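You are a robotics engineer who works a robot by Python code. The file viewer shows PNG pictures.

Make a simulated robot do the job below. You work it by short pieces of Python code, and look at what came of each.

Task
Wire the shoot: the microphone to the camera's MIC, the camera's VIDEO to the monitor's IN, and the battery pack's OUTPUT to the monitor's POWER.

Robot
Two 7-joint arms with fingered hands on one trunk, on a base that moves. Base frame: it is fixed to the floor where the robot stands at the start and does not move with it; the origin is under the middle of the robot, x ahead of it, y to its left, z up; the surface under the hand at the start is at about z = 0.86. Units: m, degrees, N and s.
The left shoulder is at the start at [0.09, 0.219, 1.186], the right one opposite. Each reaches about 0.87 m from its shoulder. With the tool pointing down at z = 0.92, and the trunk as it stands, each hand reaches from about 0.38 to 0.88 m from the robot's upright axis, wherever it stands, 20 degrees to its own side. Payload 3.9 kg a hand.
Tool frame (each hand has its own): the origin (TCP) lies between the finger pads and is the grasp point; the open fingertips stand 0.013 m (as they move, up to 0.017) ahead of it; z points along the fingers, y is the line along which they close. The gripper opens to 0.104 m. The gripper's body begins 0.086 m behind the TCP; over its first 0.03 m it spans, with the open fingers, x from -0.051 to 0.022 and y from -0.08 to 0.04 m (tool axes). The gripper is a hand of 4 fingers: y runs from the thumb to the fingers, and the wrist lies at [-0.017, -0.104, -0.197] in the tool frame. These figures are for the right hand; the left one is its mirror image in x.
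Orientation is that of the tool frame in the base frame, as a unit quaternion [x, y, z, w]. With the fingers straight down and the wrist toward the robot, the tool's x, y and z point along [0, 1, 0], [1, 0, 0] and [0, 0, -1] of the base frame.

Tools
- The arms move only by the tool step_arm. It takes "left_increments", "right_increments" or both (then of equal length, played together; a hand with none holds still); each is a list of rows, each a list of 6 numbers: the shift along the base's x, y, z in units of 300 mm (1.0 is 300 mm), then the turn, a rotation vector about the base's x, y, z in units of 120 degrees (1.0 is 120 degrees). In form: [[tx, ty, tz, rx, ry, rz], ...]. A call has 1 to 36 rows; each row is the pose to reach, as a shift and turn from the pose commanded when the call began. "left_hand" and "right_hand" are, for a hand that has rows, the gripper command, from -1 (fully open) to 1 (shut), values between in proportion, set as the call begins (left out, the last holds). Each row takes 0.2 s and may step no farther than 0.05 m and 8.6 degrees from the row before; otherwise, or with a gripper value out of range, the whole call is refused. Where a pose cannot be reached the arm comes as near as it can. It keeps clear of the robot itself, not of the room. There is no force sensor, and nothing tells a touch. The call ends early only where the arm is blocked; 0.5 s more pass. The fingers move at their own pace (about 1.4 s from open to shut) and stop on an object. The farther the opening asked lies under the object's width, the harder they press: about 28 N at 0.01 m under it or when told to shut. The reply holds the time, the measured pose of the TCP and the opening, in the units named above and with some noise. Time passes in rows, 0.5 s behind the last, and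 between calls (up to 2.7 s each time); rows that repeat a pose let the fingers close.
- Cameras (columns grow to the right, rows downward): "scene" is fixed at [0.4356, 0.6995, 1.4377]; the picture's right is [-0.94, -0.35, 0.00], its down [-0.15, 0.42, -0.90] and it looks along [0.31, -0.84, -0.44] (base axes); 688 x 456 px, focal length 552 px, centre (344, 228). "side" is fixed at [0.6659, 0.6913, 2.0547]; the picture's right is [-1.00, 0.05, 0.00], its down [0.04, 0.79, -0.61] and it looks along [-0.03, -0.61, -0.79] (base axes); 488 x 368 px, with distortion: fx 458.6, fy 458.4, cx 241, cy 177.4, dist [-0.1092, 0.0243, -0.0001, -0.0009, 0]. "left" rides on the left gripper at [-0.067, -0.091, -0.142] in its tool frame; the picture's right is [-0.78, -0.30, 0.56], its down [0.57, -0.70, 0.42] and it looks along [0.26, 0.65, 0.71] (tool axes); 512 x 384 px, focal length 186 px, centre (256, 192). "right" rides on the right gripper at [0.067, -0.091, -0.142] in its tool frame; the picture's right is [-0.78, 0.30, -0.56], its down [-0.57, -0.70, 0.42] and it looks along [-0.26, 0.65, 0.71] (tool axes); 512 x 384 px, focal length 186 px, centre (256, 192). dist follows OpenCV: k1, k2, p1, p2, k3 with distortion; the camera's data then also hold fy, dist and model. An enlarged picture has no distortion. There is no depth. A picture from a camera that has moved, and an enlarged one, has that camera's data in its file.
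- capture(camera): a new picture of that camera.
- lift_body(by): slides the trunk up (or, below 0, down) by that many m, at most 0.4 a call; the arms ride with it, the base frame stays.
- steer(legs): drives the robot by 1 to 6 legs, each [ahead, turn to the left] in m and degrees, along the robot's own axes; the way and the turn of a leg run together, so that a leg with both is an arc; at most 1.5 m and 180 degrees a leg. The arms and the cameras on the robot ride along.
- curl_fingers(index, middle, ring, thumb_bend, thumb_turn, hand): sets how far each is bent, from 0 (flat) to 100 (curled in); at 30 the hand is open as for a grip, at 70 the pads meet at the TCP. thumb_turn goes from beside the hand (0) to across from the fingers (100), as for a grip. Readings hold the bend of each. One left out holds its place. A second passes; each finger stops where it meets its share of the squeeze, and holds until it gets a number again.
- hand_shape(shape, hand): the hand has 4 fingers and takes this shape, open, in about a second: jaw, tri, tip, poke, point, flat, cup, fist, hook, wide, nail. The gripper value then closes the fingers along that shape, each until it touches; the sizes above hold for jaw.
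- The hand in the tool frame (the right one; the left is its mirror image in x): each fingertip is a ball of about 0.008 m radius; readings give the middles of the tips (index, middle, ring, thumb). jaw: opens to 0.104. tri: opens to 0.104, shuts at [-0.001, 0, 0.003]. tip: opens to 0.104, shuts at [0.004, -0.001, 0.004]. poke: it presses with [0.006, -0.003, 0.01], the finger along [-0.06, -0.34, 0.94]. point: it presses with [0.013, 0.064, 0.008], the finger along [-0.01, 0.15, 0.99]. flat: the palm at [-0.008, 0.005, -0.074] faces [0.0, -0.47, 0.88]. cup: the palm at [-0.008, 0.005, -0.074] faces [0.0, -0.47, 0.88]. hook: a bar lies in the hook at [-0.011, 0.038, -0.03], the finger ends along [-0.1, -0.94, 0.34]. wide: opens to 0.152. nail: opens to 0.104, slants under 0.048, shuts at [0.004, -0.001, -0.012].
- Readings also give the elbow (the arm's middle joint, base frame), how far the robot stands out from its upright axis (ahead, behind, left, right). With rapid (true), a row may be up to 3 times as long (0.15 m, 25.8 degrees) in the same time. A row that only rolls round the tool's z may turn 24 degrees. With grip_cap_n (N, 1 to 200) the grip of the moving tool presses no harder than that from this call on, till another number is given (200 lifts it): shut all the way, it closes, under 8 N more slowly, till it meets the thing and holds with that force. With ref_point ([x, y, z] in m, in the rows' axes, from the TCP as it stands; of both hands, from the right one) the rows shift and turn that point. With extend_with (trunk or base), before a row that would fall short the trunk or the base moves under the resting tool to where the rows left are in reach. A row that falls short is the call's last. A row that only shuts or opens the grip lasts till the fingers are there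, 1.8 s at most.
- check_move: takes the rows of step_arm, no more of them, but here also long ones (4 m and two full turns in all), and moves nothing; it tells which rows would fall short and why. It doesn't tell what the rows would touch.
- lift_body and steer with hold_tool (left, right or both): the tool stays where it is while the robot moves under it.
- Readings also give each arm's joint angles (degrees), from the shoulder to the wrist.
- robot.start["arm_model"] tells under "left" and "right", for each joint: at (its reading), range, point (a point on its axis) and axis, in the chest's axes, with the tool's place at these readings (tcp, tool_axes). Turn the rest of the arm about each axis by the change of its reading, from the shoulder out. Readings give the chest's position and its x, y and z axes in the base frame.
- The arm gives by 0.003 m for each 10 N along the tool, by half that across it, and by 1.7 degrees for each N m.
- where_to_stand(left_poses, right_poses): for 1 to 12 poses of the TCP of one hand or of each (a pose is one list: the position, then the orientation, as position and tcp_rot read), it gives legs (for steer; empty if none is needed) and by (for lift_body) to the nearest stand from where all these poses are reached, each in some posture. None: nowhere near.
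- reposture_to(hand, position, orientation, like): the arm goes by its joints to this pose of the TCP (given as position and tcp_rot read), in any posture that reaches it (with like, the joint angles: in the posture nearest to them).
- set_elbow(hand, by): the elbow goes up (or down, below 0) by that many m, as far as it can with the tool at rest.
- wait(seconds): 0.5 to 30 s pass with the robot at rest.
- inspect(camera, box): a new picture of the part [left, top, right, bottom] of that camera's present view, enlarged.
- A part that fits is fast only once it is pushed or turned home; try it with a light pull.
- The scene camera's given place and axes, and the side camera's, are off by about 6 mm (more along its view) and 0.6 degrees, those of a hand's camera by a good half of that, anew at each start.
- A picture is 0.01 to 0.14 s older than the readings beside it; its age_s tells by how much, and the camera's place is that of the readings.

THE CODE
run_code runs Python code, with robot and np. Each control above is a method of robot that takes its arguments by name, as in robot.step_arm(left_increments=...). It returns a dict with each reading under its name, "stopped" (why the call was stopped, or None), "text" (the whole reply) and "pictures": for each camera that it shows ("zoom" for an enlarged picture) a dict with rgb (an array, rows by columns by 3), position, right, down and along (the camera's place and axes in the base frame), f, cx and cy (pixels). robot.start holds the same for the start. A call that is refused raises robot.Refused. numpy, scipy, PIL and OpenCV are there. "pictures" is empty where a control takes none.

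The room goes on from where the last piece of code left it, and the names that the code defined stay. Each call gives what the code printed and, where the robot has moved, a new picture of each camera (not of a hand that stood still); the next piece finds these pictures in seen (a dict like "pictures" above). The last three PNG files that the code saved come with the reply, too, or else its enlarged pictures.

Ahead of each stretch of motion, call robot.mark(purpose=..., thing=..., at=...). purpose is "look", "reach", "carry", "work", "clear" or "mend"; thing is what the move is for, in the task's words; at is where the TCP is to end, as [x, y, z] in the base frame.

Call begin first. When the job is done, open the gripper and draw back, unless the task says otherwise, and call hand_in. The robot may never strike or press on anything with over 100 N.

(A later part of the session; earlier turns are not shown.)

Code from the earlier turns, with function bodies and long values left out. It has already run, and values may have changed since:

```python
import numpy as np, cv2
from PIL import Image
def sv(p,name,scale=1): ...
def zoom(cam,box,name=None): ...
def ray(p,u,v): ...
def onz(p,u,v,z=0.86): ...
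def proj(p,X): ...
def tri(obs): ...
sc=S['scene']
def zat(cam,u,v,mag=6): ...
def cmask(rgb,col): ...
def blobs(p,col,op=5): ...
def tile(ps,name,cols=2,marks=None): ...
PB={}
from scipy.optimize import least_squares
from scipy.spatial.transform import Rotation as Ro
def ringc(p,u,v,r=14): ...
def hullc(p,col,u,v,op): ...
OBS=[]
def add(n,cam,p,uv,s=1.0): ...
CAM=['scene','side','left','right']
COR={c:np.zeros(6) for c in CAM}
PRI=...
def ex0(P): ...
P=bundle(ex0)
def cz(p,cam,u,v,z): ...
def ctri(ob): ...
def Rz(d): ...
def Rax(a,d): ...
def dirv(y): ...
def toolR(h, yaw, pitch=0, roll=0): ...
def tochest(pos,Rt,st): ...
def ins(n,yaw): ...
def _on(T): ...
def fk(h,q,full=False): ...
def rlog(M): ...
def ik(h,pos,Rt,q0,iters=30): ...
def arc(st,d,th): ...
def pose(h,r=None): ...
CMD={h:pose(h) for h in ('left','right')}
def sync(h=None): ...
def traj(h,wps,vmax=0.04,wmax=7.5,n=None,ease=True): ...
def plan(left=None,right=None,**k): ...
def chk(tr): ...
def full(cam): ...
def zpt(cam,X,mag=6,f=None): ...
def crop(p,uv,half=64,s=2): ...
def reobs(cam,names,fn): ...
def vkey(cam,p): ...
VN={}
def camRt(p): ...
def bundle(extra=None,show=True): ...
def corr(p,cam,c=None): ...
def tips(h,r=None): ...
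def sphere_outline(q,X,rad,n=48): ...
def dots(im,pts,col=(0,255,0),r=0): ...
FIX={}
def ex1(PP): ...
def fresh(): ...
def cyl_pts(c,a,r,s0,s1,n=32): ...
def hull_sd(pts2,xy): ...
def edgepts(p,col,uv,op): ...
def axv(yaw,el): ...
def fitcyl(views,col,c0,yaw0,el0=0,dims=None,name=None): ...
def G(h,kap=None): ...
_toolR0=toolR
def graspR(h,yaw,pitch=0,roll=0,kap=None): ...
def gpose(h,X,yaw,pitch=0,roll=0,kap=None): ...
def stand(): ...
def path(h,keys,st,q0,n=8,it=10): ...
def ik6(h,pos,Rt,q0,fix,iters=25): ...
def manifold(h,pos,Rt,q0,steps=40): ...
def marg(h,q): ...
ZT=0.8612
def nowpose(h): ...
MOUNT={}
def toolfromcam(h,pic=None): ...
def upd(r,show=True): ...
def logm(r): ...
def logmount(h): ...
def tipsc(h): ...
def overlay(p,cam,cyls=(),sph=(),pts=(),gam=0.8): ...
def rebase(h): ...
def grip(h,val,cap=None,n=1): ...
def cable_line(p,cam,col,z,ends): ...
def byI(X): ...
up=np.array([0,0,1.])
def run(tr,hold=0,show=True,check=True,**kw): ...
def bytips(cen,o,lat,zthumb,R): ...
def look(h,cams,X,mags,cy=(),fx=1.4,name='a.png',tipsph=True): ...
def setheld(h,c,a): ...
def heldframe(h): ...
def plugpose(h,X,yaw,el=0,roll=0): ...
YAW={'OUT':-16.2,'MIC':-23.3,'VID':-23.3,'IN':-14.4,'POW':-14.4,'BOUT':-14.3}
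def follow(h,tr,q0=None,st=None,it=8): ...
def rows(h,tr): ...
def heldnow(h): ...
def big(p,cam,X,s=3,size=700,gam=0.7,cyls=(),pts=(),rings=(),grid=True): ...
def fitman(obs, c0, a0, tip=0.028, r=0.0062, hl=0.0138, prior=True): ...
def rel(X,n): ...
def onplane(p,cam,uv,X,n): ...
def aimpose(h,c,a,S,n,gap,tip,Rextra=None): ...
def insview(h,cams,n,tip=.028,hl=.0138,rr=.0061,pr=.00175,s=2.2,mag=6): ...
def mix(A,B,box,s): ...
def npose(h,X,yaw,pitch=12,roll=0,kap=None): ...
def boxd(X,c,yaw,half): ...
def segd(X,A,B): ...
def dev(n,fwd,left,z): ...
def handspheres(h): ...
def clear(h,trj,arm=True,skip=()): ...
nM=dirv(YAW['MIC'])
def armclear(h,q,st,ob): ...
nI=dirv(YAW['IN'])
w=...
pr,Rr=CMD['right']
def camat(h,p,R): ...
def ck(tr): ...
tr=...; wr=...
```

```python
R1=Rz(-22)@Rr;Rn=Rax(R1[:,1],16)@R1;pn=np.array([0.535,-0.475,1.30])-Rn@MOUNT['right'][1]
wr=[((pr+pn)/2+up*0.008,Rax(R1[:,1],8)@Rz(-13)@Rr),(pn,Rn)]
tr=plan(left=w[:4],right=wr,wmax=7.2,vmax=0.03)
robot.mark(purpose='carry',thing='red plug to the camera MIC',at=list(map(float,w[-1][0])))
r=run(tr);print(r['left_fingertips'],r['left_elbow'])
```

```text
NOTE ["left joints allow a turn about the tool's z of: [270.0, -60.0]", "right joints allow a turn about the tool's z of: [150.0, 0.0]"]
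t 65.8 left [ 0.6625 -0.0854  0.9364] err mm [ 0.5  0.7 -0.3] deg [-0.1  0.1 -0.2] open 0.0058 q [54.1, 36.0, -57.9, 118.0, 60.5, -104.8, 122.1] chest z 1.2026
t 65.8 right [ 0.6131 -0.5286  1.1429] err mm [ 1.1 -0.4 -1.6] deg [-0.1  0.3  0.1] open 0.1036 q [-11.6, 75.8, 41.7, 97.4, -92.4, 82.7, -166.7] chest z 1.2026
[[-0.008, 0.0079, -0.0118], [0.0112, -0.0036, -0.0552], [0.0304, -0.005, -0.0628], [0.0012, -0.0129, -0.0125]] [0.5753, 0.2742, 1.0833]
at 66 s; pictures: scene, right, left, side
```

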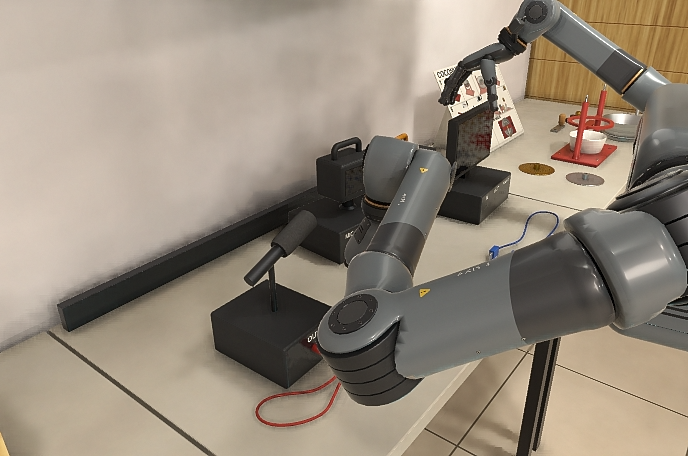

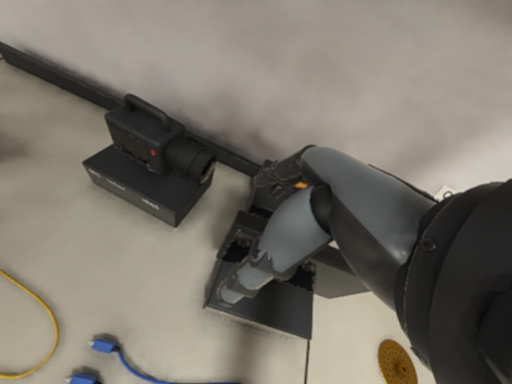

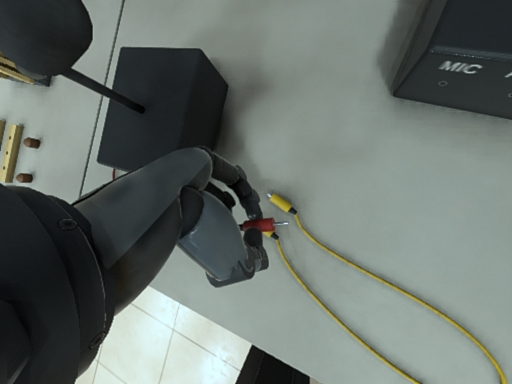

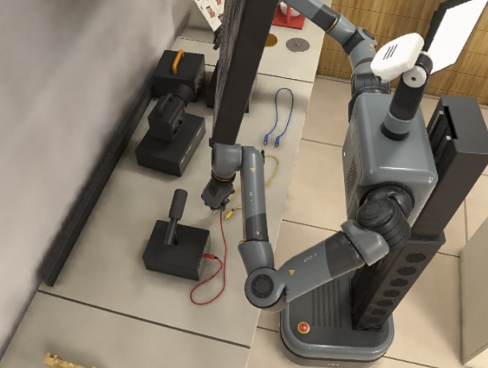

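```python
oL=reobs('left',['MIC','y1'],'b.png');oR=reobs('right',['MIC','PH','VID','LED'],'c.png')
for n in oL: add(n,'left',*oL[n])
for n in oR: add(n,'right',*oR[n])
import io,contextlib
# looser per-view noise
src_b=bundle.__code__
def bundle(extra=None,show=()):
    names=sorted(set(o[0] for o in OBS));ni={n:i for i,n in enumerate(names)}
    vk=sorted(set(vkey(o[1],o[2]) for o in OBS if o[1] in('left','right')));vi={k:i for i,k in enumerate(vk)}
    X0=[P[n] if n in P else tri([(corr(o[2],o[1]),o[3],o[4]) for o in OBS if o[0]==n])[0] for n in names]
    nv=len(vk);o0=24+6*nv
    x0=np.concatenate([np.concatenate([COR[c] for c in CAM]),np.zeros(6*nv),np.ravel(X0)])
    Rs=np.array([camRt(o[2])[0] for o in OBS]);ts=np.array([o[2]['position'] for o in OBS])
    ci=np.array([CAM.index(o[1]) for o in OBS]);pi=np.array([ni[o[0]] for o in OBS]);vv=np.array([vi.get(vkey(o[1],o[2]),nv) for o in OBS])
    f=np.array([o[2]['f'] for o in OBS]);c0=np.array([[o[2]['cx']-.5,o[2]['cy']-.5] for o in OBS]);uv=np.array([[o[3],o[4]] for o in OBS]);sg=np.array([o[5] for o in OBS])
    pri=np.concatenate([PRI[c] for c in CAM]+[[.0007]*3+[np.radians(.1)]*3]*nv)
    def res(x,det=False):
        C=x[:24].reshape(4,6);V=np.r_[x[24:o0].reshape(nv,6),np.zeros((1,6))];X=x[o0:].reshape(-1,3)
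        c=C[ci]+V[vv]
        Y=Ro.from_rotvec(-c[:,3:]).apply(np.einsum('nji,nj->ni',Rs,X[pi]-ts)-c[:,:3])
        r=(c0+f[:,None]*Y[:,:2]/Y[:,2:]-uv)/sg[:,None]
        PP={n:X[i] for n,i in ni.items()}
        if det: return C,V,PP,r
        return np.r_[r.ravel(),x[:o0]/pri,extra(PP) if extra else []]
    s=least_squares(res,x0,x_scale=0.003,loss='soft_l1',f_scale=2.0)
    C,V,PP,r=res(s.x,True);sdv=np.sqrt(np.diag(np.linalg.pinv(s.jac.T@s.jac)))
    for i,c in enumerate(CAM): COR[c]=C[i].copy()
    for k,i in vi.items(): VN[k]=V[i].copy()
    print({c:(np.round(C[i][:3]*1000,1).tolist(),np.round(np.degrees(C[i][3:]),2).tolist()) for i,c in enumerate(CAM) if i>1})
    for n in show: print(n,PP[n],'moved',np.round((PP[n]-P[n])*1000,1),'sd',np.round(sdv[o0+3*ni[n]:o0+3*ni[n]+3]*1000,1))
    print('rms',np.sqrt((r**2).mean()),[(o[0],o[1],np.round(rr,1).tolist()) for o,rr in zip(OBS,r) if np.linalg.norm(rr)>2])
    P.update({k:v.copy() for k,v in PP.items()})
def ex1(PP):
    return list(ex0(PP))+list(np.ravel([(PP[n]-X)/.001 for n,X in FIX.items()]))
bundle(ex1,['MIC','VID','OUT','IN','POW','BOUT','y1','b1'])
w2=[plugpose('left',[0.705,-0.19,0.92],-48,0,-38),plugpose('left',P['MIC']-nM*0.046+up*0.001,-23.3,0,-42)]
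r=run(plan(left=w2,wmax=7.2,vmax=0.03));print(r['left_fingertips'],r['left_elbow'])
def preview(h,cams,n,tip=.028,hl=.0138,rr=.0061,ss=(2,2.5),back=0.014):
    c0,a0=heldnow(h);out=[];ims=[]
    for cam,s in zip(cams,ss):
        full(cam);X=c0+a0*(back if cam==h else back+0.006);p=zpt(cam,X,6)
        im,f=big(p,cam,X,s,900,cyls=[(c0,a0,rr,-hl,hl)],pts=[c0+a0*tip],rings=[(P[n],dirv(YAW[n]),.0031)])
        ims.append(im[150:750]);out.append((cam,p,(lambda f:lambda x,y:f(x,y+150))(f)))
    tile(ims,'a.png',2);print('pred tip',rel(c0+a0*tip,n));return out
V=preview('left',['left','right'],'MIC',ss=(2,3.2))
```

```text
left MIC off px [  6.6 -20.3] px/mm 6.65
left y1 off px [ 10. -21.] px/mm 4.66
right MIC off px [  3.3 -11.8] px/mm 2.81
right PH off px [ 0.3 -1.7] px/mm 2.78
right VID off px [  8.1 -13.9] px/mm 2.8
right LED off px [-1.5 -2.2] px/mm 3.46
{'left': ([-3.0, -0.3, -0.9], [-0.05, 0.24, -0.07]), 'right': ([0.5, 0.8, -2.3], [-0.41, -0.3, -0.26])}
MIC [ 0.7905 -0.2538  0.8989] moved [ 2.3 -1.2 -1.4] sd [0.9 0.9 1.2]
VID [ 0.7398 -0.3739  0.8982] moved [ 2.7 -2.6 -1.9] sd [1.  1.  1.2]
OUT [0.7257 0.0822 0.9001] moved [ 1.5  0.3 -1.3] sd [0.7 0.8 1.1]
IN [ 0.5512 -0.5457  0.8978] moved [ 1.5 -4.4 -2.8] sd [1.1 1.9 1.6]
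POW [ 0.52   -0.6671  0.8978] moved [ 1.4 -5.8 -3.1] sd [1.2 2.6 1.8]
BOUT [ 0.7435 -0.6218  0.8963] moved [ 2.8 -4.5 -2.4] sd [1.6 3.7 2.2]
y1 [ 0.6842 -0.0963  0.8669] moved [ 1.8 -0.8 -1.9] sd [0.7 0.8 1.1]
b1 [ 0.509  -0.3727  0.8717] moved [ 0.8 -1.6 -0.8] sd [1.  1.  1.8]
rms 0.9730559931328095 [('VID', 'side', [-1.5, -1.5]), ('MIC', 'right', [-0.3, 4.6]), ('PH', 'right', [1.4, -4.7]), ('VID', 'right', [-2.1, 6.5]), ('LED', 'right', [0.7, -2.2])]
NOTE ["left joints allow a turn about the tool's z of: [240.0, -30.0]"]
t 68.2 left [ 0.7424 -0.2411  0.8913] err mm [ 1.5 -1.1 -1.8] deg [-0.3  0.2 -0.1] open 0.0056 q [63.8, 9.9, -59.3, 75.9, 64.7, -91.0, 165.3] chest z 1.2025
[[-0.008, 0.0079, -0.0118], [0.0112, -0.0036, -0.0552], [0.0304, -0.005, -0.0628], [0.0008, -0.013, -0.013]] [0.5817, 0.1322, 1.0885]
pred tip [-16.6  -0.1   0.4]
at 68 s; pictures: scene, left, side, b.png, c.png, a.png
```

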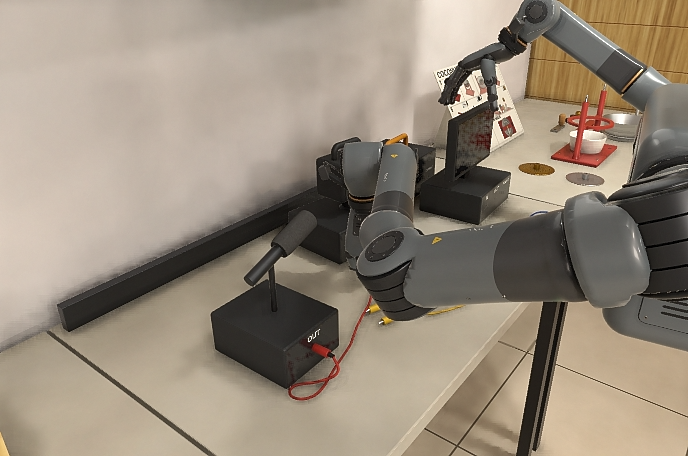

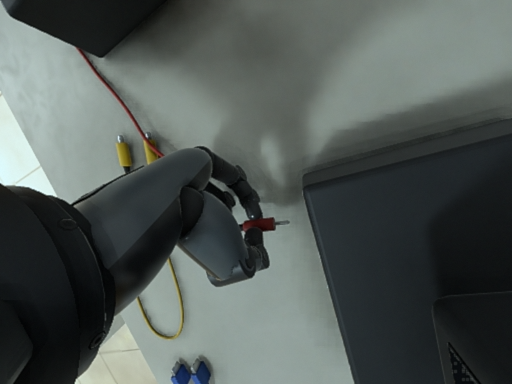

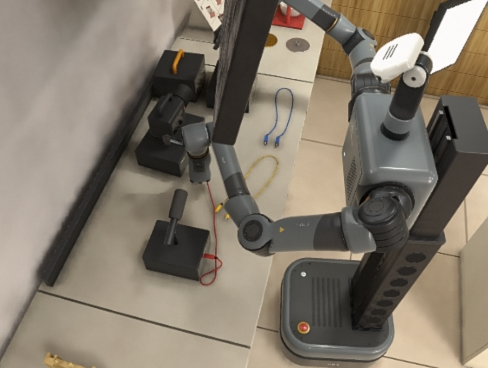

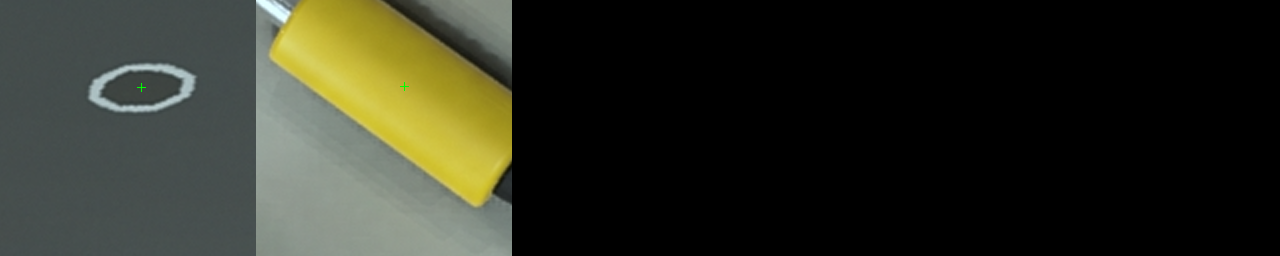

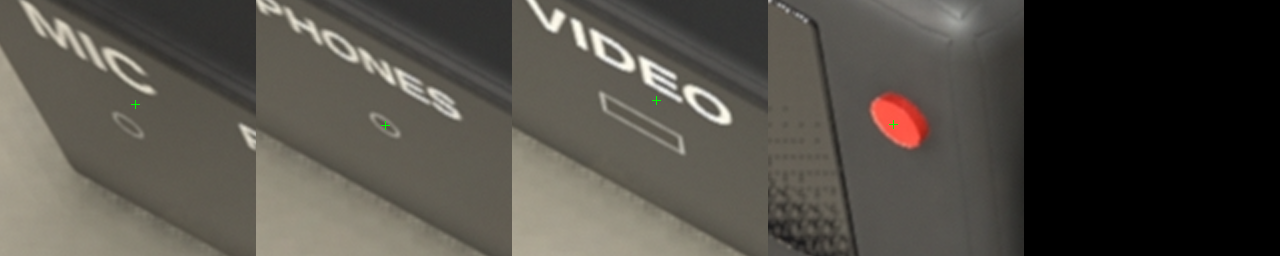

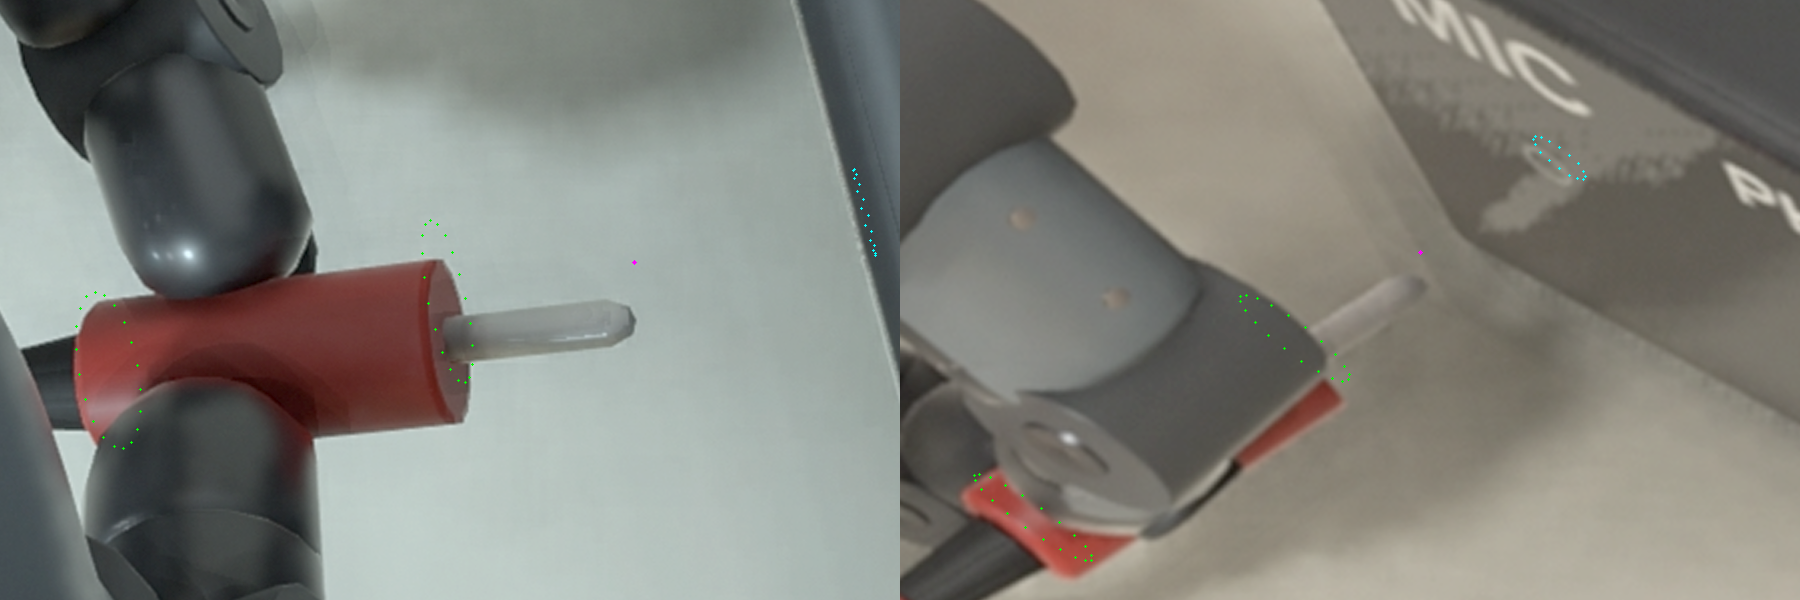

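```python
def fixobs(n,pic,duv):
    for i,o in enumerate(OBS):
        if o[0]==n and o[2] is pic: OBS[i]=o[:3]+(o[3]+duv[0],o[4]+duv[1])+o[5:]
fixobs('MIC',oR['MIC'][0],(-3.3,10.3));fixobs('VID',oR['VID'][0],(-7.6,11.4));fixobs('LED',oR['LED'][0],(3,-1.8))
bundle(ex1,['MIC','VID','OUT','IN','POW','BOUT','y1','b1'])
c0,a0=heldnow('left')
c,a=fitman([V[0]+(dict(tip=(636,319),face=(447,341),edge=[(100,300),(300,276),(425,261),(320,436),(455,423)]),),
 V[1]+(dict(tip=(526,283),edge=[(441,402),(345,462),(175,577),(235,540),(65,490),(100,472)]),)],c0,a0)
print('tip rel',rel(c+a*.028,'MIC'))
def ringoff(cam,p,uv,n):
    o,d=ray(corr(p,cam),*uv);e=np.cross(d,dirv(YAW[n]));e/=np.linalg.norm(e);v=(o-P[n])@e
    print('ring offset mm',round(v*1000,2),'dir',rel(P[n]+e*1e-3,n));return e*v
eR=ringoff('right',V[1][1],V[1][2](654,165),'MIC')
```

```text
{'left': ([-2.9, -0.3, -1.0], [-0.05, 0.2, -0.08]), 'right': ([-0.0, 1.9, -1.6], [-0.19, -0.25, -0.21])}
MIC [ 0.7906 -0.2536  0.8991] moved [0.  0.2 0.2] sd [0.9 0.9 1.2]
VID [ 0.7395 -0.3728  0.8991] moved [-0.4  1.1  0.9] sd [0.9 0.9 1.2]
OUT [0.7258 0.0822 0.9002] moved [ 0.1 -0.   0.1] sd [0.7 0.8 1.1]
IN [ 0.5514 -0.5442  0.899 ] moved [0.3 1.6 1.1] sd [1.1 1.8 1.5]
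POW [ 0.5204 -0.6648  0.899 ] moved [0.4 2.3 1.3] sd [1.2 2.5 1.7]
BOUT [ 0.7437 -0.6206  0.8971] moved [0.3 1.2 0.8] sd [1.6 3.7 2.2]
y1 [ 0.6844 -0.0963  0.8672] moved [0.1 0.  0.2] sd [0.7 0.8 1. ]
b1 [ 0.5096 -0.3726  0.8716] moved [ 0.5  0.1 -0.1] sd [1.  1.  1.7]
rms 0.420178764001765 []
[ 0.7479 -0.2371  0.8998] yaw -27.7 el 0.6 res mm [-0.97 -0.2  -0.53 -0.03  0.05 -0.13 -0.25 -0.26  0.06  0.95 -0.99 -0.7
 -0.76 -0.1  -0.02 -0.32 -0.7  -0.08 -0.05  0.03]
tip rel [-17.8  -3.9   1. ]
ring offset mm 0.34 dir [-0.  -0.8 -0.6]
at 68 s; pictures: none, as the robot has not moved
```

```python
setheld('left',c,a)
w=aimpose('left',c,a,P['MIC']+eR,nM,0.004,.028,Rax(nM,-4))
r=run(plan(left=[w+(0.007,)],wmax=3));print(r['left_fingertips'])
V=preview('left',['left','right'],'MIC',ss=(2,5),back=0.018)
```

```text
NOTE ["left joints allow a turn about the tool's z of: [230.0, -30.0]"]
t 69.4 left [ 0.7553 -0.2445  0.8921] err mm [ 1.2  0.4 -0.5] deg [-0.1 -0.1  0.1] open 0.0056 q [63.2, 9.2, -57.0, 73.0, 65.5, -88.7, 166.5] chest z 1.2025
[[-0.008, 0.0079, -0.0118], [0.0112, -0.0036, -0.0552], [0.0304, -0.005, -0.0628], [0.0008, -0.013, -0.013]]
pred tip [-4.7  0.6 -0.1]
at 70 s; pictures: scene, left, side, a.png
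```

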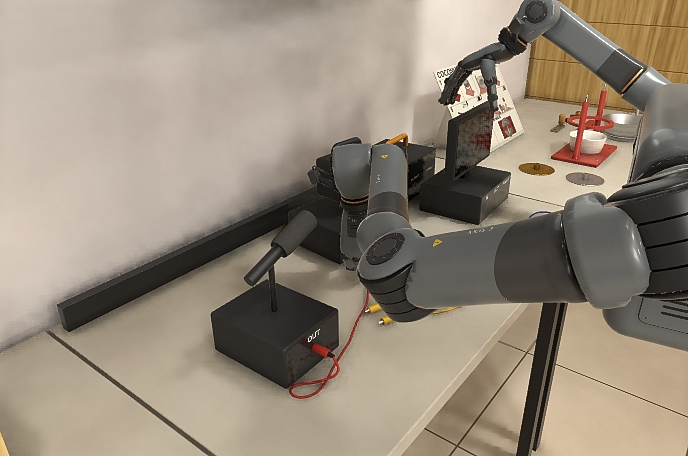

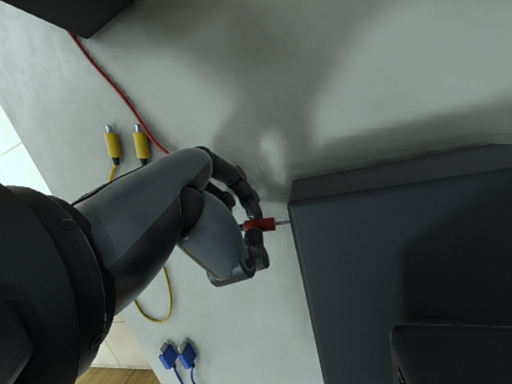

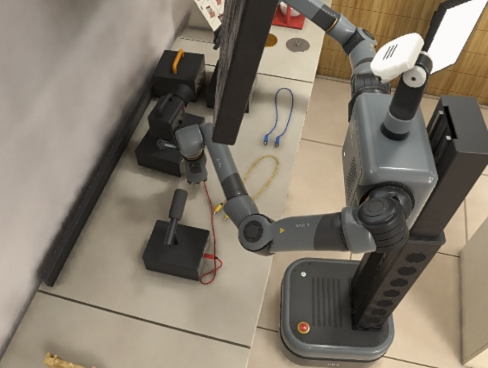

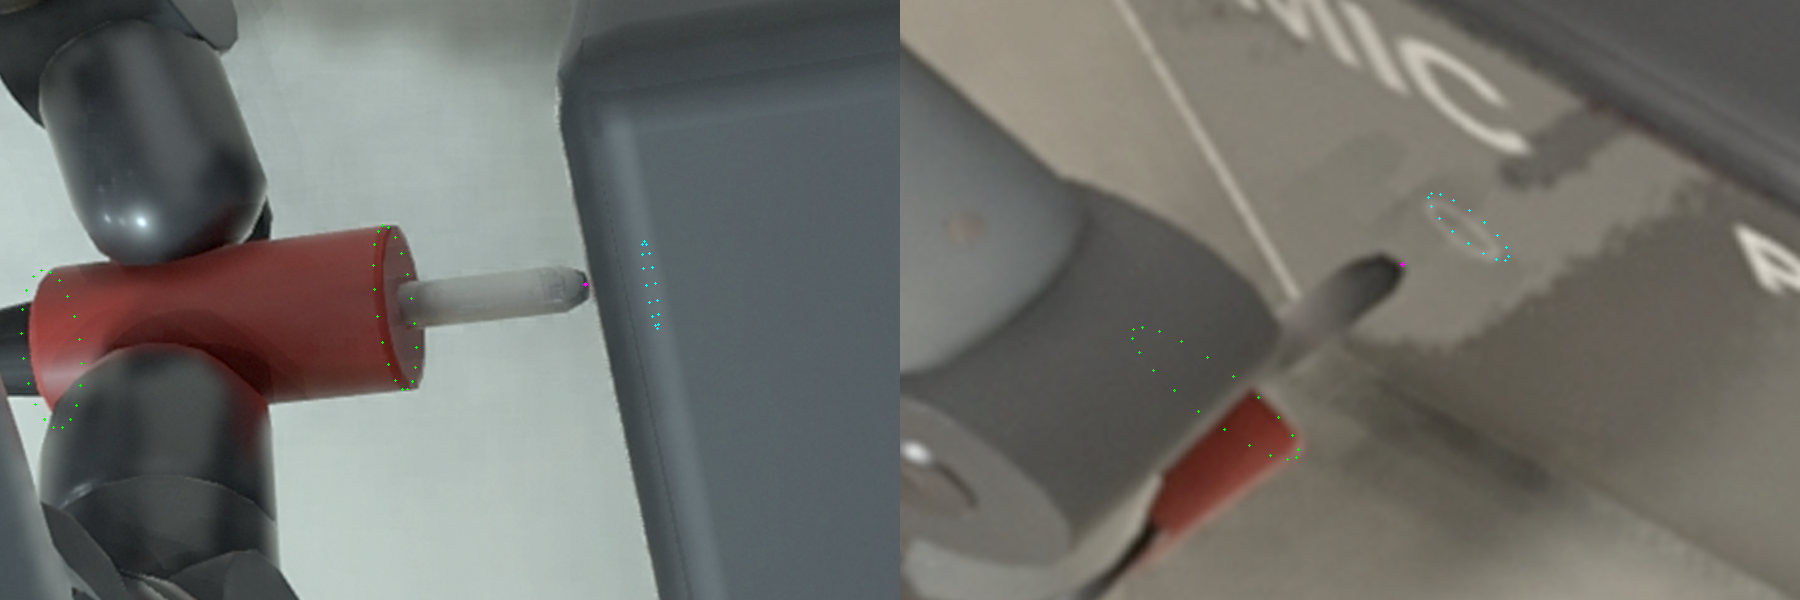

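```python
tl=np.cross(up,nM);p0,R0=CMD['left'];p1=p0-tl*0.0008-up*0.0003
robot.mark(purpose='work',thing='red plug into the camera MIC',at=list(map(float,p1+nM*0.018)))
r=run({'left':[(p1+nM*s,R0) for s in (0.0005,0.0025,0.0045,0.007,0.0095,0.012)]});print(r['left_fingertips'],r['chest position'])
V=preview('left',['left','right'],'MIC',ss=(2,3.5),back=0.008)
```

```text
NOTE ["left joints allow a turn about the tool's z of: [220.0, -40.0]"]
t 71.1 left [ 0.765  -0.2502  0.8932] err mm [0.2 0.2 0.9] deg [-0.3 -0.1  0.1] open 0.0056 q [64.8, 7.5, -56.7, 68.6, 65.9, -87.9, 164.6] chest z 1.2025
[[-0.0081, 0.0098, -0.0116], [0.0112, -0.0036, -0.0552], [0.0304, -0.005, -0.0628], [0.0008, -0.013, -0.013]] [0.2079, -0.0139, 1.2025]
pred tip [5.1 0.1 0.3]
at 71 s; pictures: scene, left, side, a.png
```

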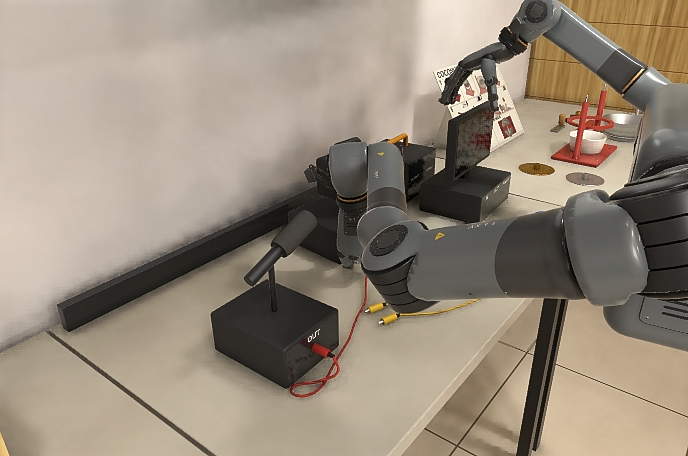

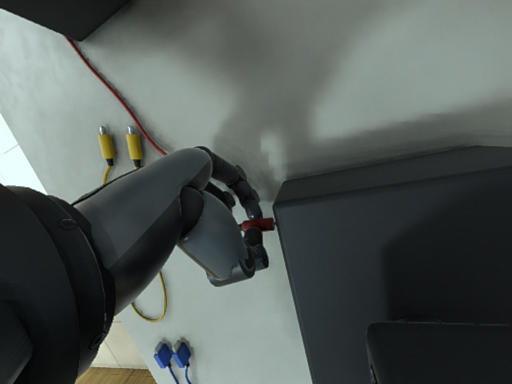

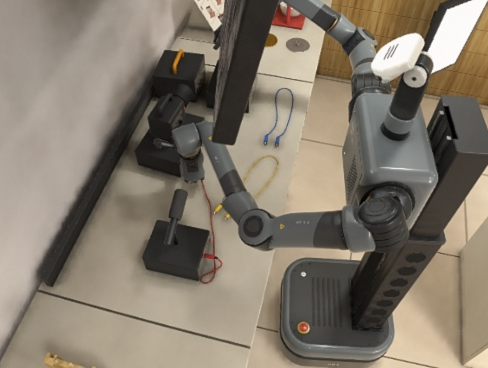

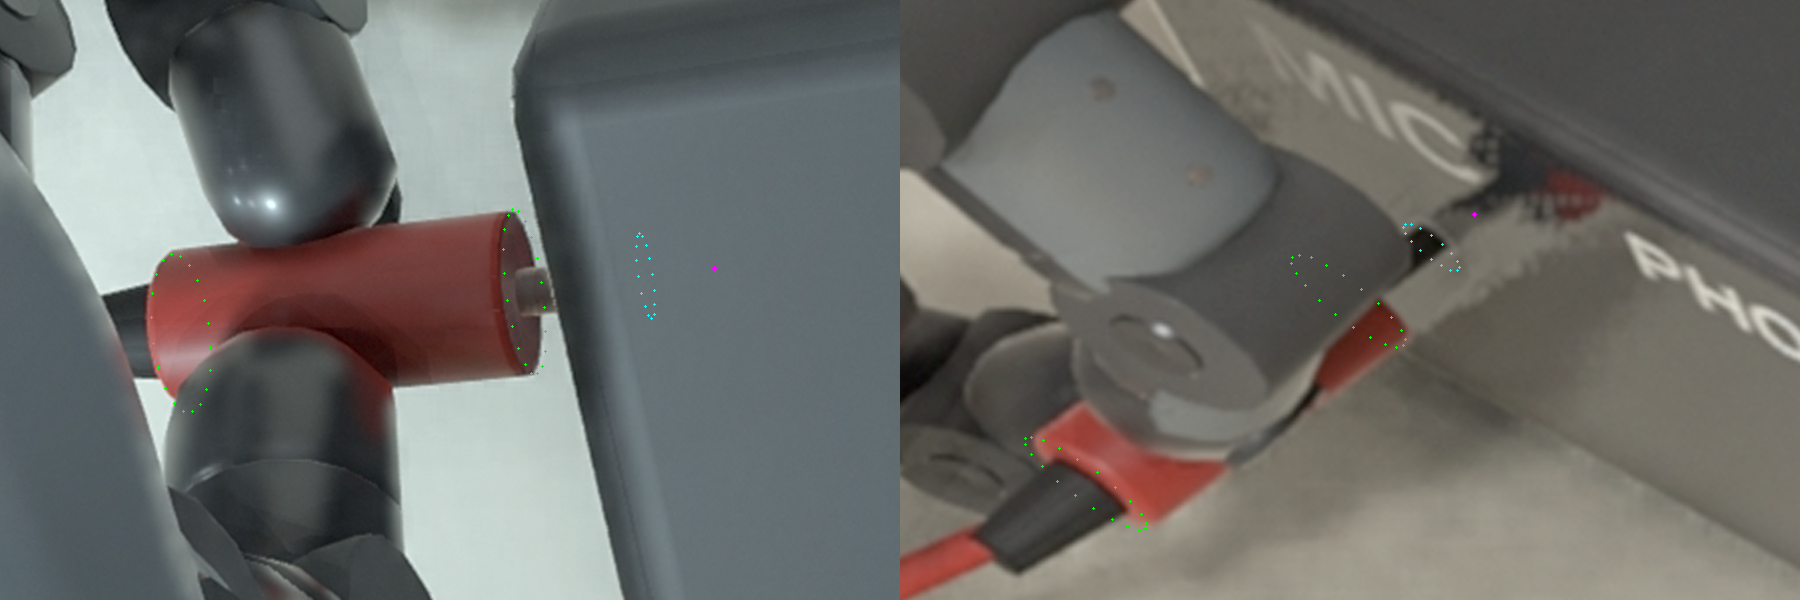

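```python
p1,R0=CMD['left']
r=run({'left':[(p1+nM*s,R0) for s in (0.0015,0.003,0.0045,0.007,0.0095,0.012,0.0135)]},left_hand=1,grip_cap_n=16);print(r['left_fingertips'],r['chest position'])
V=preview('left',['left','right'],'MIC',ss=(2,3.5),back=0.0)
```

```text
NOTE ["left joints allow a turn about the tool's z of: [210.0, -30.0]"]
t 73.0 left [ 0.7754 -0.2549  0.8921] err mm [-1.8  0.8 -0.2] deg [-0.2 -0.1 -0. ] open 0.0045 q [66.7, 5.5, -56.5, 63.3, 66.5, -87.0, 162.2] chest z 1.2034
[[-0.0081, 0.0078, -0.0117], [0.0109, -0.003, -0.0571], [0.0302, -0.0053, -0.0642], [0.0021, -0.0107, -0.014]] [0.2064, -0.0139, 1.2034]
pred tip [16.9 -0.3 -0.8]
at 73 s; pictures: scene, left, side, a.png
```

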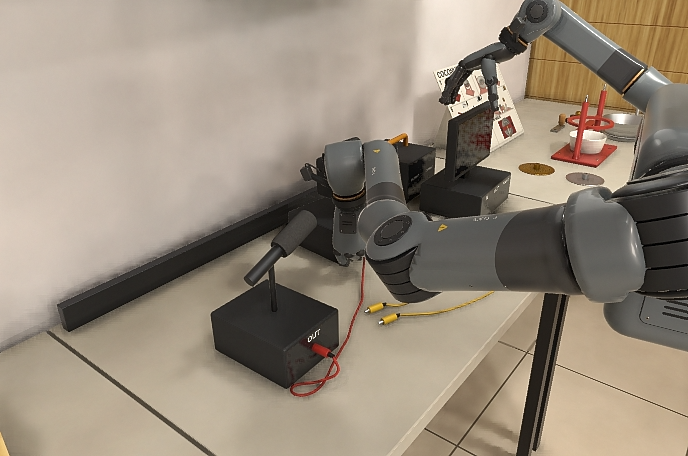

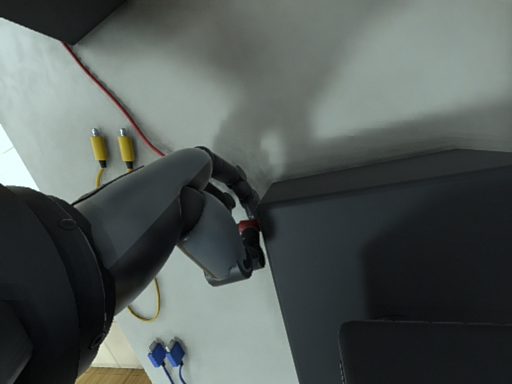

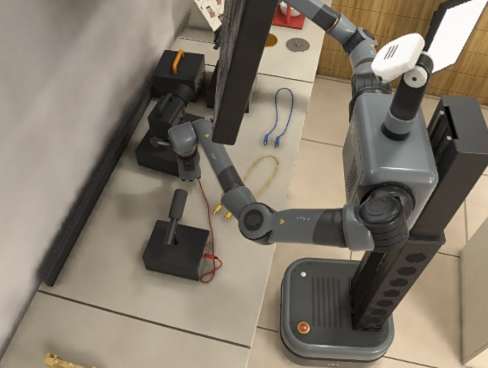

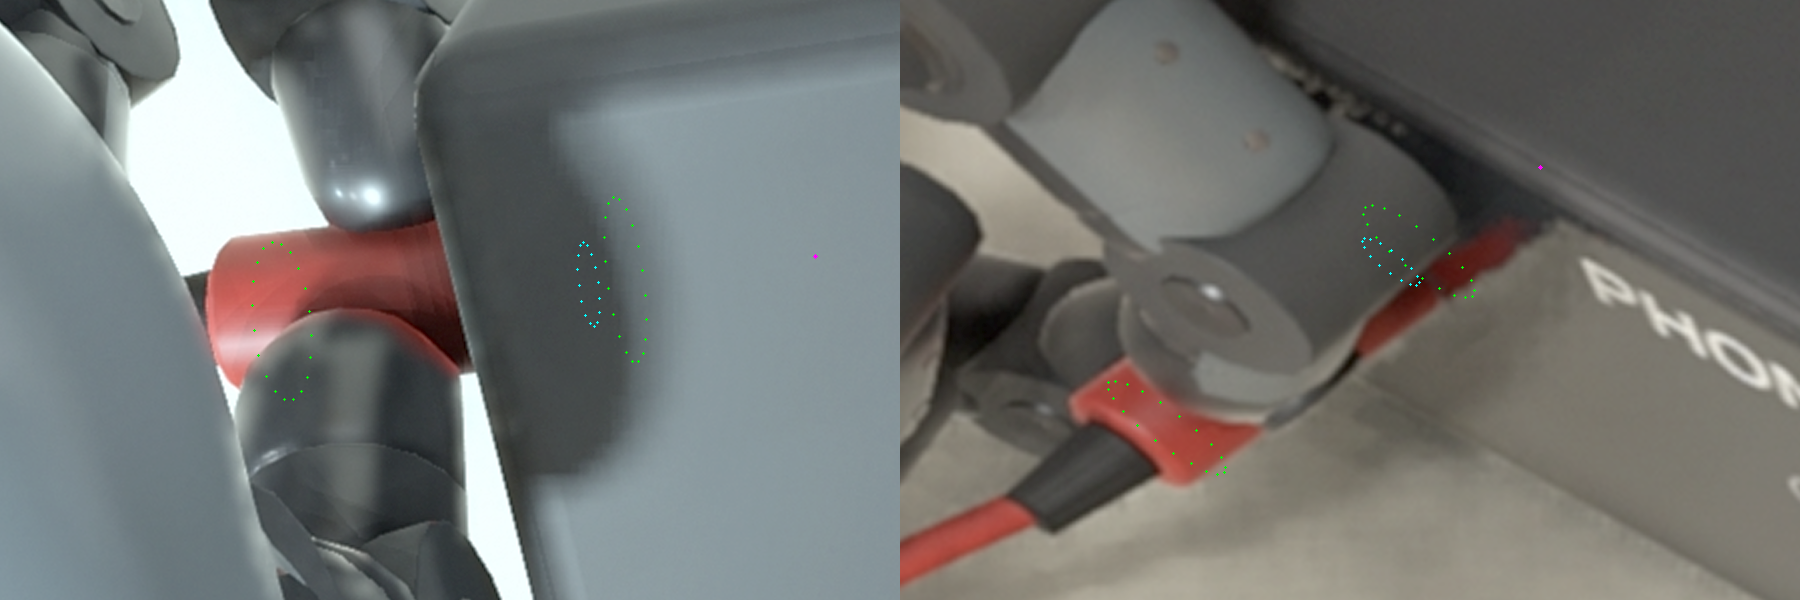

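```python
p1,R0=CMD['left']
r=run({'left':[(p1+nM*s,R0) for s in (0.0015,0.0025,0.0025,-0.001,-0.0035)]});print(r['left_fingertips'],r['chest position'])
full('right');pR=zpt('right',P['MIC']-nM*0.012,6)
i2,_=big(pR,'right',P['MIC']-nM*0.012,3.5,700,cyls=[(P['MIC']-nM*.0138,nM,.0061,-.0138,.0138)]);Image.fromarray(i2).save('a.png')
```

```text
NOTE ["left joints allow a turn about the tool's z of: [210.0, -30.0]"]
t 74.3 left [ 0.7741 -0.2557  0.8922] err mm [ 0.1 -1.4 -0.1] deg [-0.2 -0.2  0. ] open 0.0042 q [66.4, 5.8, -56.4, 64.2, 66.2, -87.1, 162.6] chest z 1.2026
[[-0.0081, 0.0078, -0.0117], [0.0109, -0.003, -0.0571], [0.0302, -0.0053, -0.0642], [0.0011, -0.0117, -0.0143]] [0.2088, -0.0136, 1.2026]
at 74 s; pictures: scene, side, a.png
```

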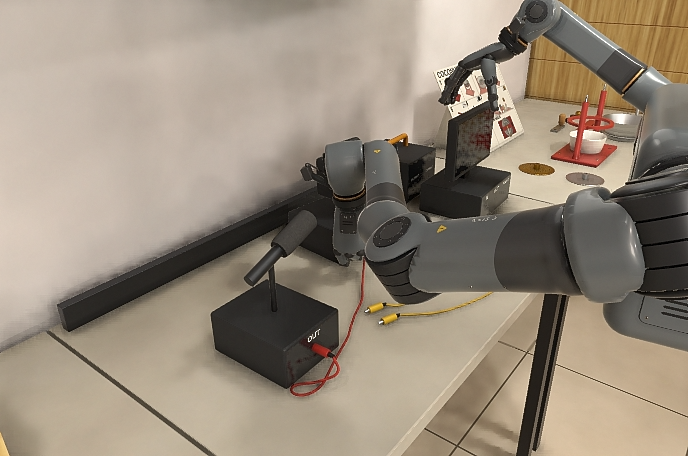

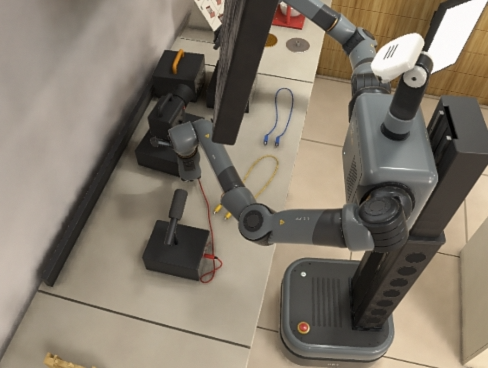

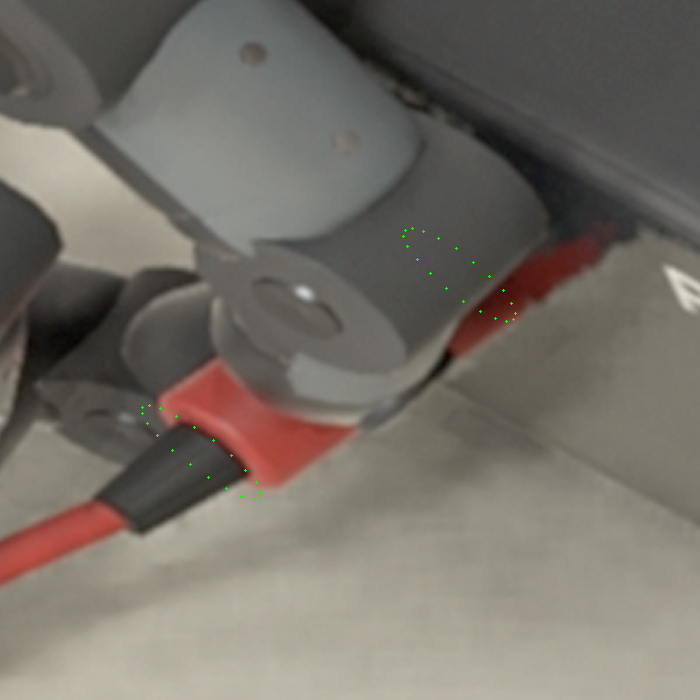

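```python
def box_pts(c,Rm,h): return c+np.array([[i,j,k] for i in(-1,1) for j in(-1,1) for k in(-1,1)])*h@Rm.T
def box_edges(c,Rm,h,n=12):
    V=box_pts(c,Rm,h);out=[]
    for i in range(8):
        for b in (1,2,4):
            if not i&b: out+=list(V[i]+np.linspace(0,1,n)[:,None]*(V[i|b]-V[i]))
    return np.array(out)
full('right');full('scene')
Xb=(P['b1']+P['b2'])/2
vb=[('scene',zpt('scene',Xb)),('right',oR['MIC'][0]),('left',oL['MIC'][0])]
pR=zpt('right',P['b1']);pS=vb[0][1]
BH=np.array([0.014,0.0055,0.0103]);ims=[]
for cam,p,s in (('scene',pS,7),('right',pR,4),('right',PB['b','right'][0],5.5)):
    im,f=big(p,cam,P['b1']+dirv(77)*0.004,s,620)
    q=corr(p,cam);uv=proj(q,P['b1']+dirv(77)*0.004)
    c=np.array([*P['b1'][:2],ZT+BH[2]])
    dots(im,(proj(q,box_edges(c,Rz(77),BH))-uv)*s+310,r=1)
    dots(im,(proj(q,box_edges(c+dirv(77)*0.020,Rz(77),np.array([.006,.00225,.007])))-uv)*s+310,(255,0,255),1)
    ims.append(im)
tile(ims,'a.png',3)
st=stand()
keys=[('b2',npose('right',P['b2']+[-0.015,0.003,0],77,20)),('b1',npose('right',P['b1'],77,20)),('VID',npose('right',P['VID']-nM*0.02,-23.3,20,0,21)),('IN',npose('right',P['IN']-nI*0.02,-14.4,15,0,21)),('y2',npose('right',P['y2'],53,12)),('BOUT',npose('right',P['BOUT']-nI*0.022,-14.3,5,0,21)),('POW',npose('right',P['POW']-nI*0.02,-14.4,12,0,21))]
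for stx in (st,(st[0],st[1],st[2],st[3]+0.1),(st[0]-0.04,st[1],st[2]-15,st[3]+0.05)):
    print(np.round(stx,3))
    for n,ps in keys:
        M=manifold('right',*tochest(*ps,stx),[50,70,-60,110,-120,60,-110 if n[0] in 'by' else -45])
        ok=[q for q in M if marg('right',q)>5]
        print('  ',n,'q3 range',(int(min(q[2] for q in ok)),int(max(q[2] for q in ok))) if ok else None,np.round(max(ok,key=lambda q:marg('right',q))).astype(int) if ok else '')
```

```text
[ 0.209 -0.014 -7.435  0.031]
   b2 q3 range None 
   b1 q3 range (-140, -38) [  94  126 -136  135 -138   22 -100]
   VID q3 range (-138, -63) [  93   55 -113   85  -94   85   -1]
   IN q3 range (-139, 11) [   7  101  -28  114 -118   85  -27]
   y2 q3 range (-140, -63) [  98   30 -107  107 -118   78  -26]
   BOUT q3 range (-138, -21) [  81   67 -109   53  -94   79  -56]
   POW q3 range (-138, -1) [  44  111  -77  100 -110   67  -44]
[ 0.209 -0.014 -7.435  0.131]
   b2 q3 range (0, 12) [ -52   74    3  126 -149   24 -111]
   b1 q3 range (-23, 12) [ -40   63    1  118 -135   31 -132]
   VID q3 range (-140, -41) [  80   47 -110   74 -100   80    1]
   IN q3 range (-138, -1) [  64   91 -104  105 -121   69  -14]
   y2 q3 range (-141, -79) [  86   21 -112   95 -128   74  -23]
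   BOUT q3 range (-139, -27) [  62   56  -87   39 -109   77  -57]
   POW q3 range (-136, 13) [  50   98  -94   90 -116   59  -36]
[  0.169  -0.014 -22.435   0.081]
   b2 q3 range (-114, 5) [ -21   53   -5  123 -134   52 -145]
   b1 q3 range (-129, 3) [  -6   56  -14  115 -133   52 -140]
   VID q3 range (-139, -47) [  89   19 -114   47  -89   82  -16]
   IN q3 range (-140, -26) [  82   68 -108   93 -112   76  -23]
   y2 q3 range (-138, -71) [  85   11  -98   82 -129   77  -45]
   BOUT q3 range None 
   POW q3 range (-137, -12) [  75   76 -103   80 -111   69  -43]
at 74 s; pictures: a.png
```

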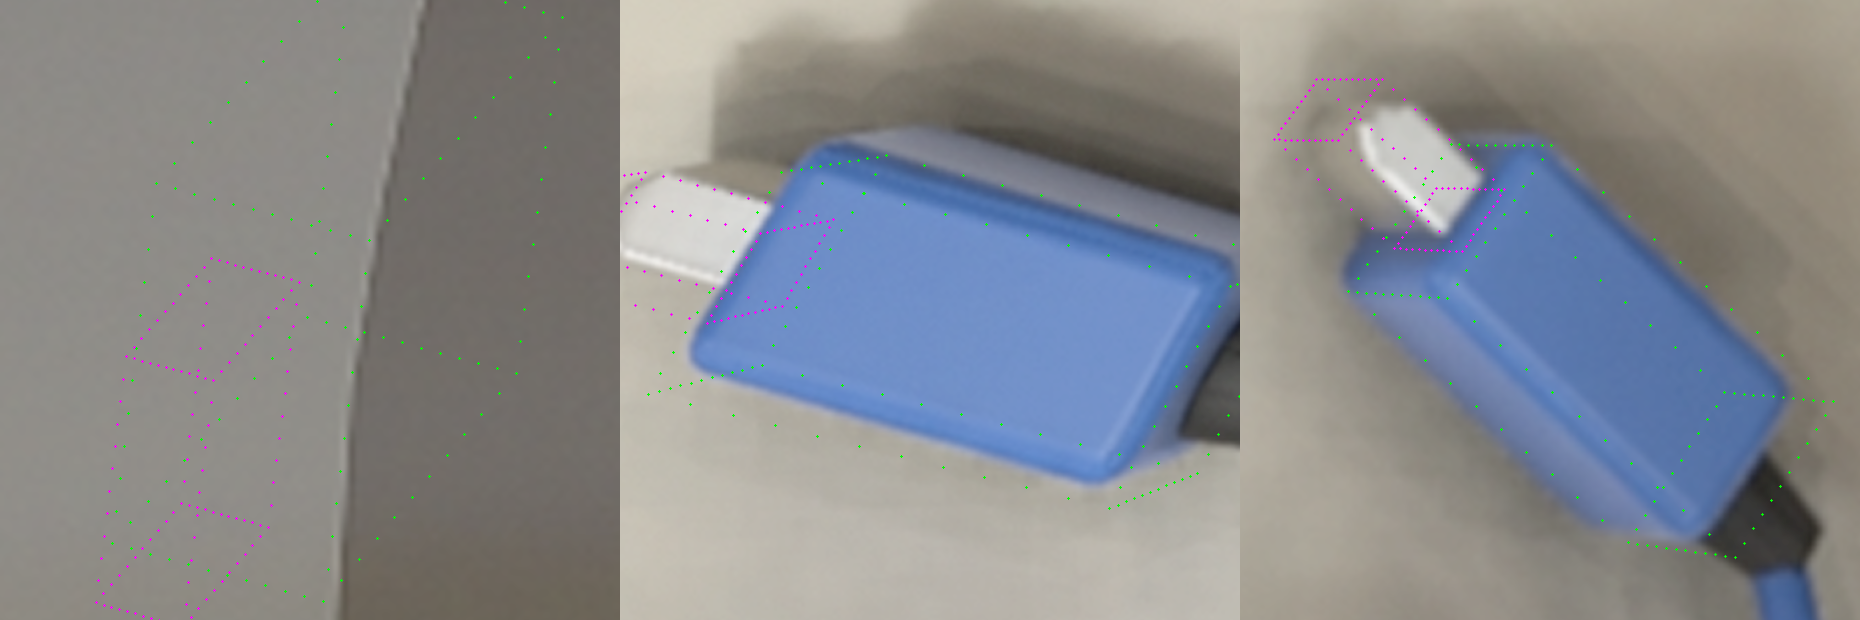

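```python
def seqposes(h,keys,n=7):
    out=[]
    for k in range(1,len(keys)):
        v0=np.r_[keys[k-1][0],keys[k-1][1:]];v1=np.r_[keys[k][0],keys[k][1:]]
        for s in np.linspace(0,1,n+1)[1:]:
            v=v0+(v1-v0)*s;out.append(npose(h,v[:3],v[3],v[4],v[5],v[6]))
    return out
kb=[([0.55,-0.45,1.1],85,10,0,16),(P['b2']+[-0.015,0.003,0],77,20,0,16),(P['VID']-nM*0.02,-23.3,20,0,21),(P['b1'],77,15,0,16),(P['IN']-nI*0.02,-14.4,15,0,21)]
ps=seqposes('right',kb);res=[];st=stand()
for d in (-0.03,-0.06,-0.09):
  for th in (0,-8,-16,-24):
    for lf in (0,0.06):
        sx=arc(st,d,th)+(st[3]+lf,)
        f=follow('right',ps,st=sx)
        res.append((round(min(x[2] for x in f[3:]))-1000*max(x[1] for x in f[3:]),(d,th,lf),[np.round(f[i][0]).astype(int).tolist() for i in (6,13,20,27)]))
res.sort(key=lambda r:-r[0])
for x in res[:6]:print(x)
```

```text
(np.float64(15.999991908901288), (-0.09, -16, 0), [[11, 82, -31, 120, -122, 42, -123], [79, 13, -70, 29, -130, 95, -33], [77, 82, -100, 113, -125, 32, -100], [76, 66, -90, 84, -114, 85, -35]])
(np.float64(14.999980790572042), (-0.06, -24, 0), [[21, 77, -41, 120, -123, 44, -125], [82, 5, -72, 27, -129, 94, -33], [83, 74, -104, 112, -125, 32, -99], [80, 58, -93, 83, -114, 84, -35]])
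(np.float64(13.999999309598001), (-0.06, -16, 0), [[0, 84, -23, 124, -123, 41, -121], [76, 22, -71, 46, -128, 100, -25], [78, 86, -103, 119, -130, 33, -95], [76, 71, -91, 91, -115, 85, -32]])
(np.float64(13.999999176017557), (-0.09, -8, 0), [[-18, 82, -6, 123, -123, 41, -122], [73, 30, -67, 47, -130, 101, -26], [70, 94, -97, 119, -129, 32, -96], [70, 79, -87, 91, -115, 85, -32]])
(np.float64(12.9999993889214), (-0.03, -24, 0), [[14, 80, -36, 125, -124, 43, -123], [80, 13, -75, 44, -126, 99, -25], [85, 77, -107, 119, -131, 33, -93], [80, 63, -93, 91, -115, 85, -31]])
(np.float64(10.99999906472303), (-0.03, -16, 0), [[-13, 84, -13, 129, -125, 40, -122], [74, 27, -72, 58, -126, 103, -20], [79, 90, -105, 125, -135, 34, -91], [75, 76, -91, 98, -116, 85, -29]])
at 74 s; pictures: none, as the robot has not moved
```

```python
p1,R0=CMD['left'];zt=R0[:,2];zp=zt-nM*(zt@nM);zp/=np.linalg.norm(zp)
Rp=_toolR0('left',-52)
def slerp(A,B,s): return Ro.from_rotvec(s*Ro.from_matrix(B@A.T).as_rotvec()).as_matrix()@A
w=[(p1-zp*0.02-nM*0.003,R0,0.01),(p1-zp*0.045-nM*0.05+up*0.015,slerp(R0,Rp,.1),0.03),(np.array([0.62,-0.05,1.0]),slerp(R0,Rp,.45)),(np.array([0.585,0.22,1.0]),slerp(R0,Rp,.8)),(np.array([0.52,0.52,0.96]),Rp)]
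tr=plan(left=w,vmax=0.045);tr['left']=[CMD['left']]*2+tr['left']
print(len(tr['left']),ck(tr));f=clear('left',tr['left'][4:]);print(np.round(f[-1][0]))
```

```text
26 ['left hand would fall short: row 15.. (row 15: joint 1, 3, 4 at its end (1 is at the shoulder); short by 0.034 m and 3.0 degrees; another posture of the arm reaches the last pose; with extend_with the ']
{'mic': (0.032, 1, 25), 'cambox': (0.008, 1, 6), 'table': (0.028, 1, 3)} min joint margin 0
[  41.  147. -109.  139.    3.  -11.  119.]
at 74 s; pictures: scene, side
```

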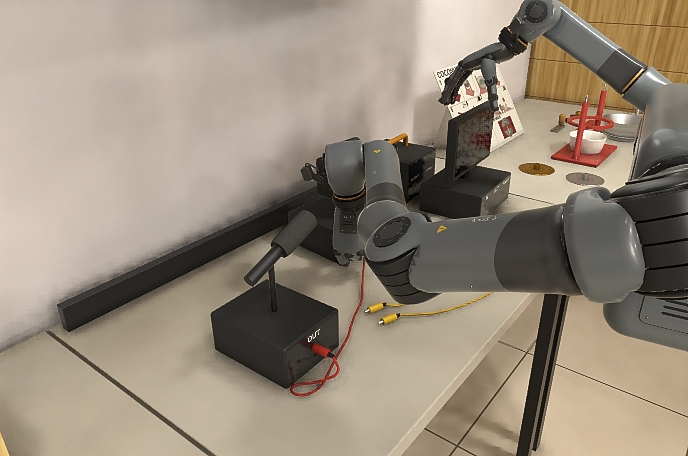

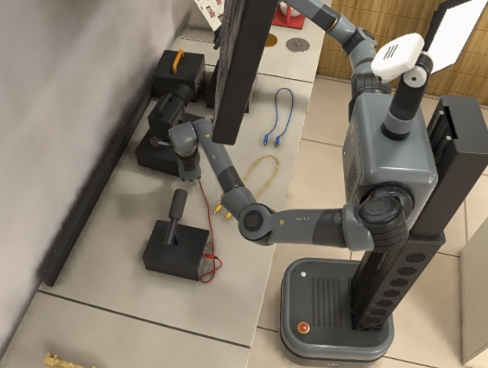

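```python
Rw=graspR('left',-45,10,-25)
w=[(p1-zp*0.02-nM*0.003,R0,0.01),(p1-zp*0.04-nM*0.04+up*0.02,slerp(R0,Rw,.3),0.025),(np.array([0.69,-0.15,1.0]),Rw)]
tr=plan(left=w,vmax=0.04);tr['left']=[CMD['left']]*2+tr['left']
robot.mark(purpose='clear',thing='red plug in the camera MIC',at=[0.69,-0.15,1.0])
r=run(tr,left_hand=0.6)
full('right');pR=zpt('right',P['MIC']-nM*0.012,6)
i2,_=big(pR,'right',P['MIC']-nM*0.012,2.5,500);Image.fromarray(i2).save('a.png')
```

```text
NOTE ["left joints allow a turn about the tool's z of: [130.0, -20.0]"]
t 77.8 left [ 0.6911 -0.1503  0.9995] err mm [ 1.1 -0.3 -0.5] deg [ 0.1 -0.2  0.1] open 0.021 q [75.1, 28.2, -63.2, 105.3, 75.5, -108.2, 158.5] chest z 1.2
at 78 s; pictures: scene, left, side, a.png
```

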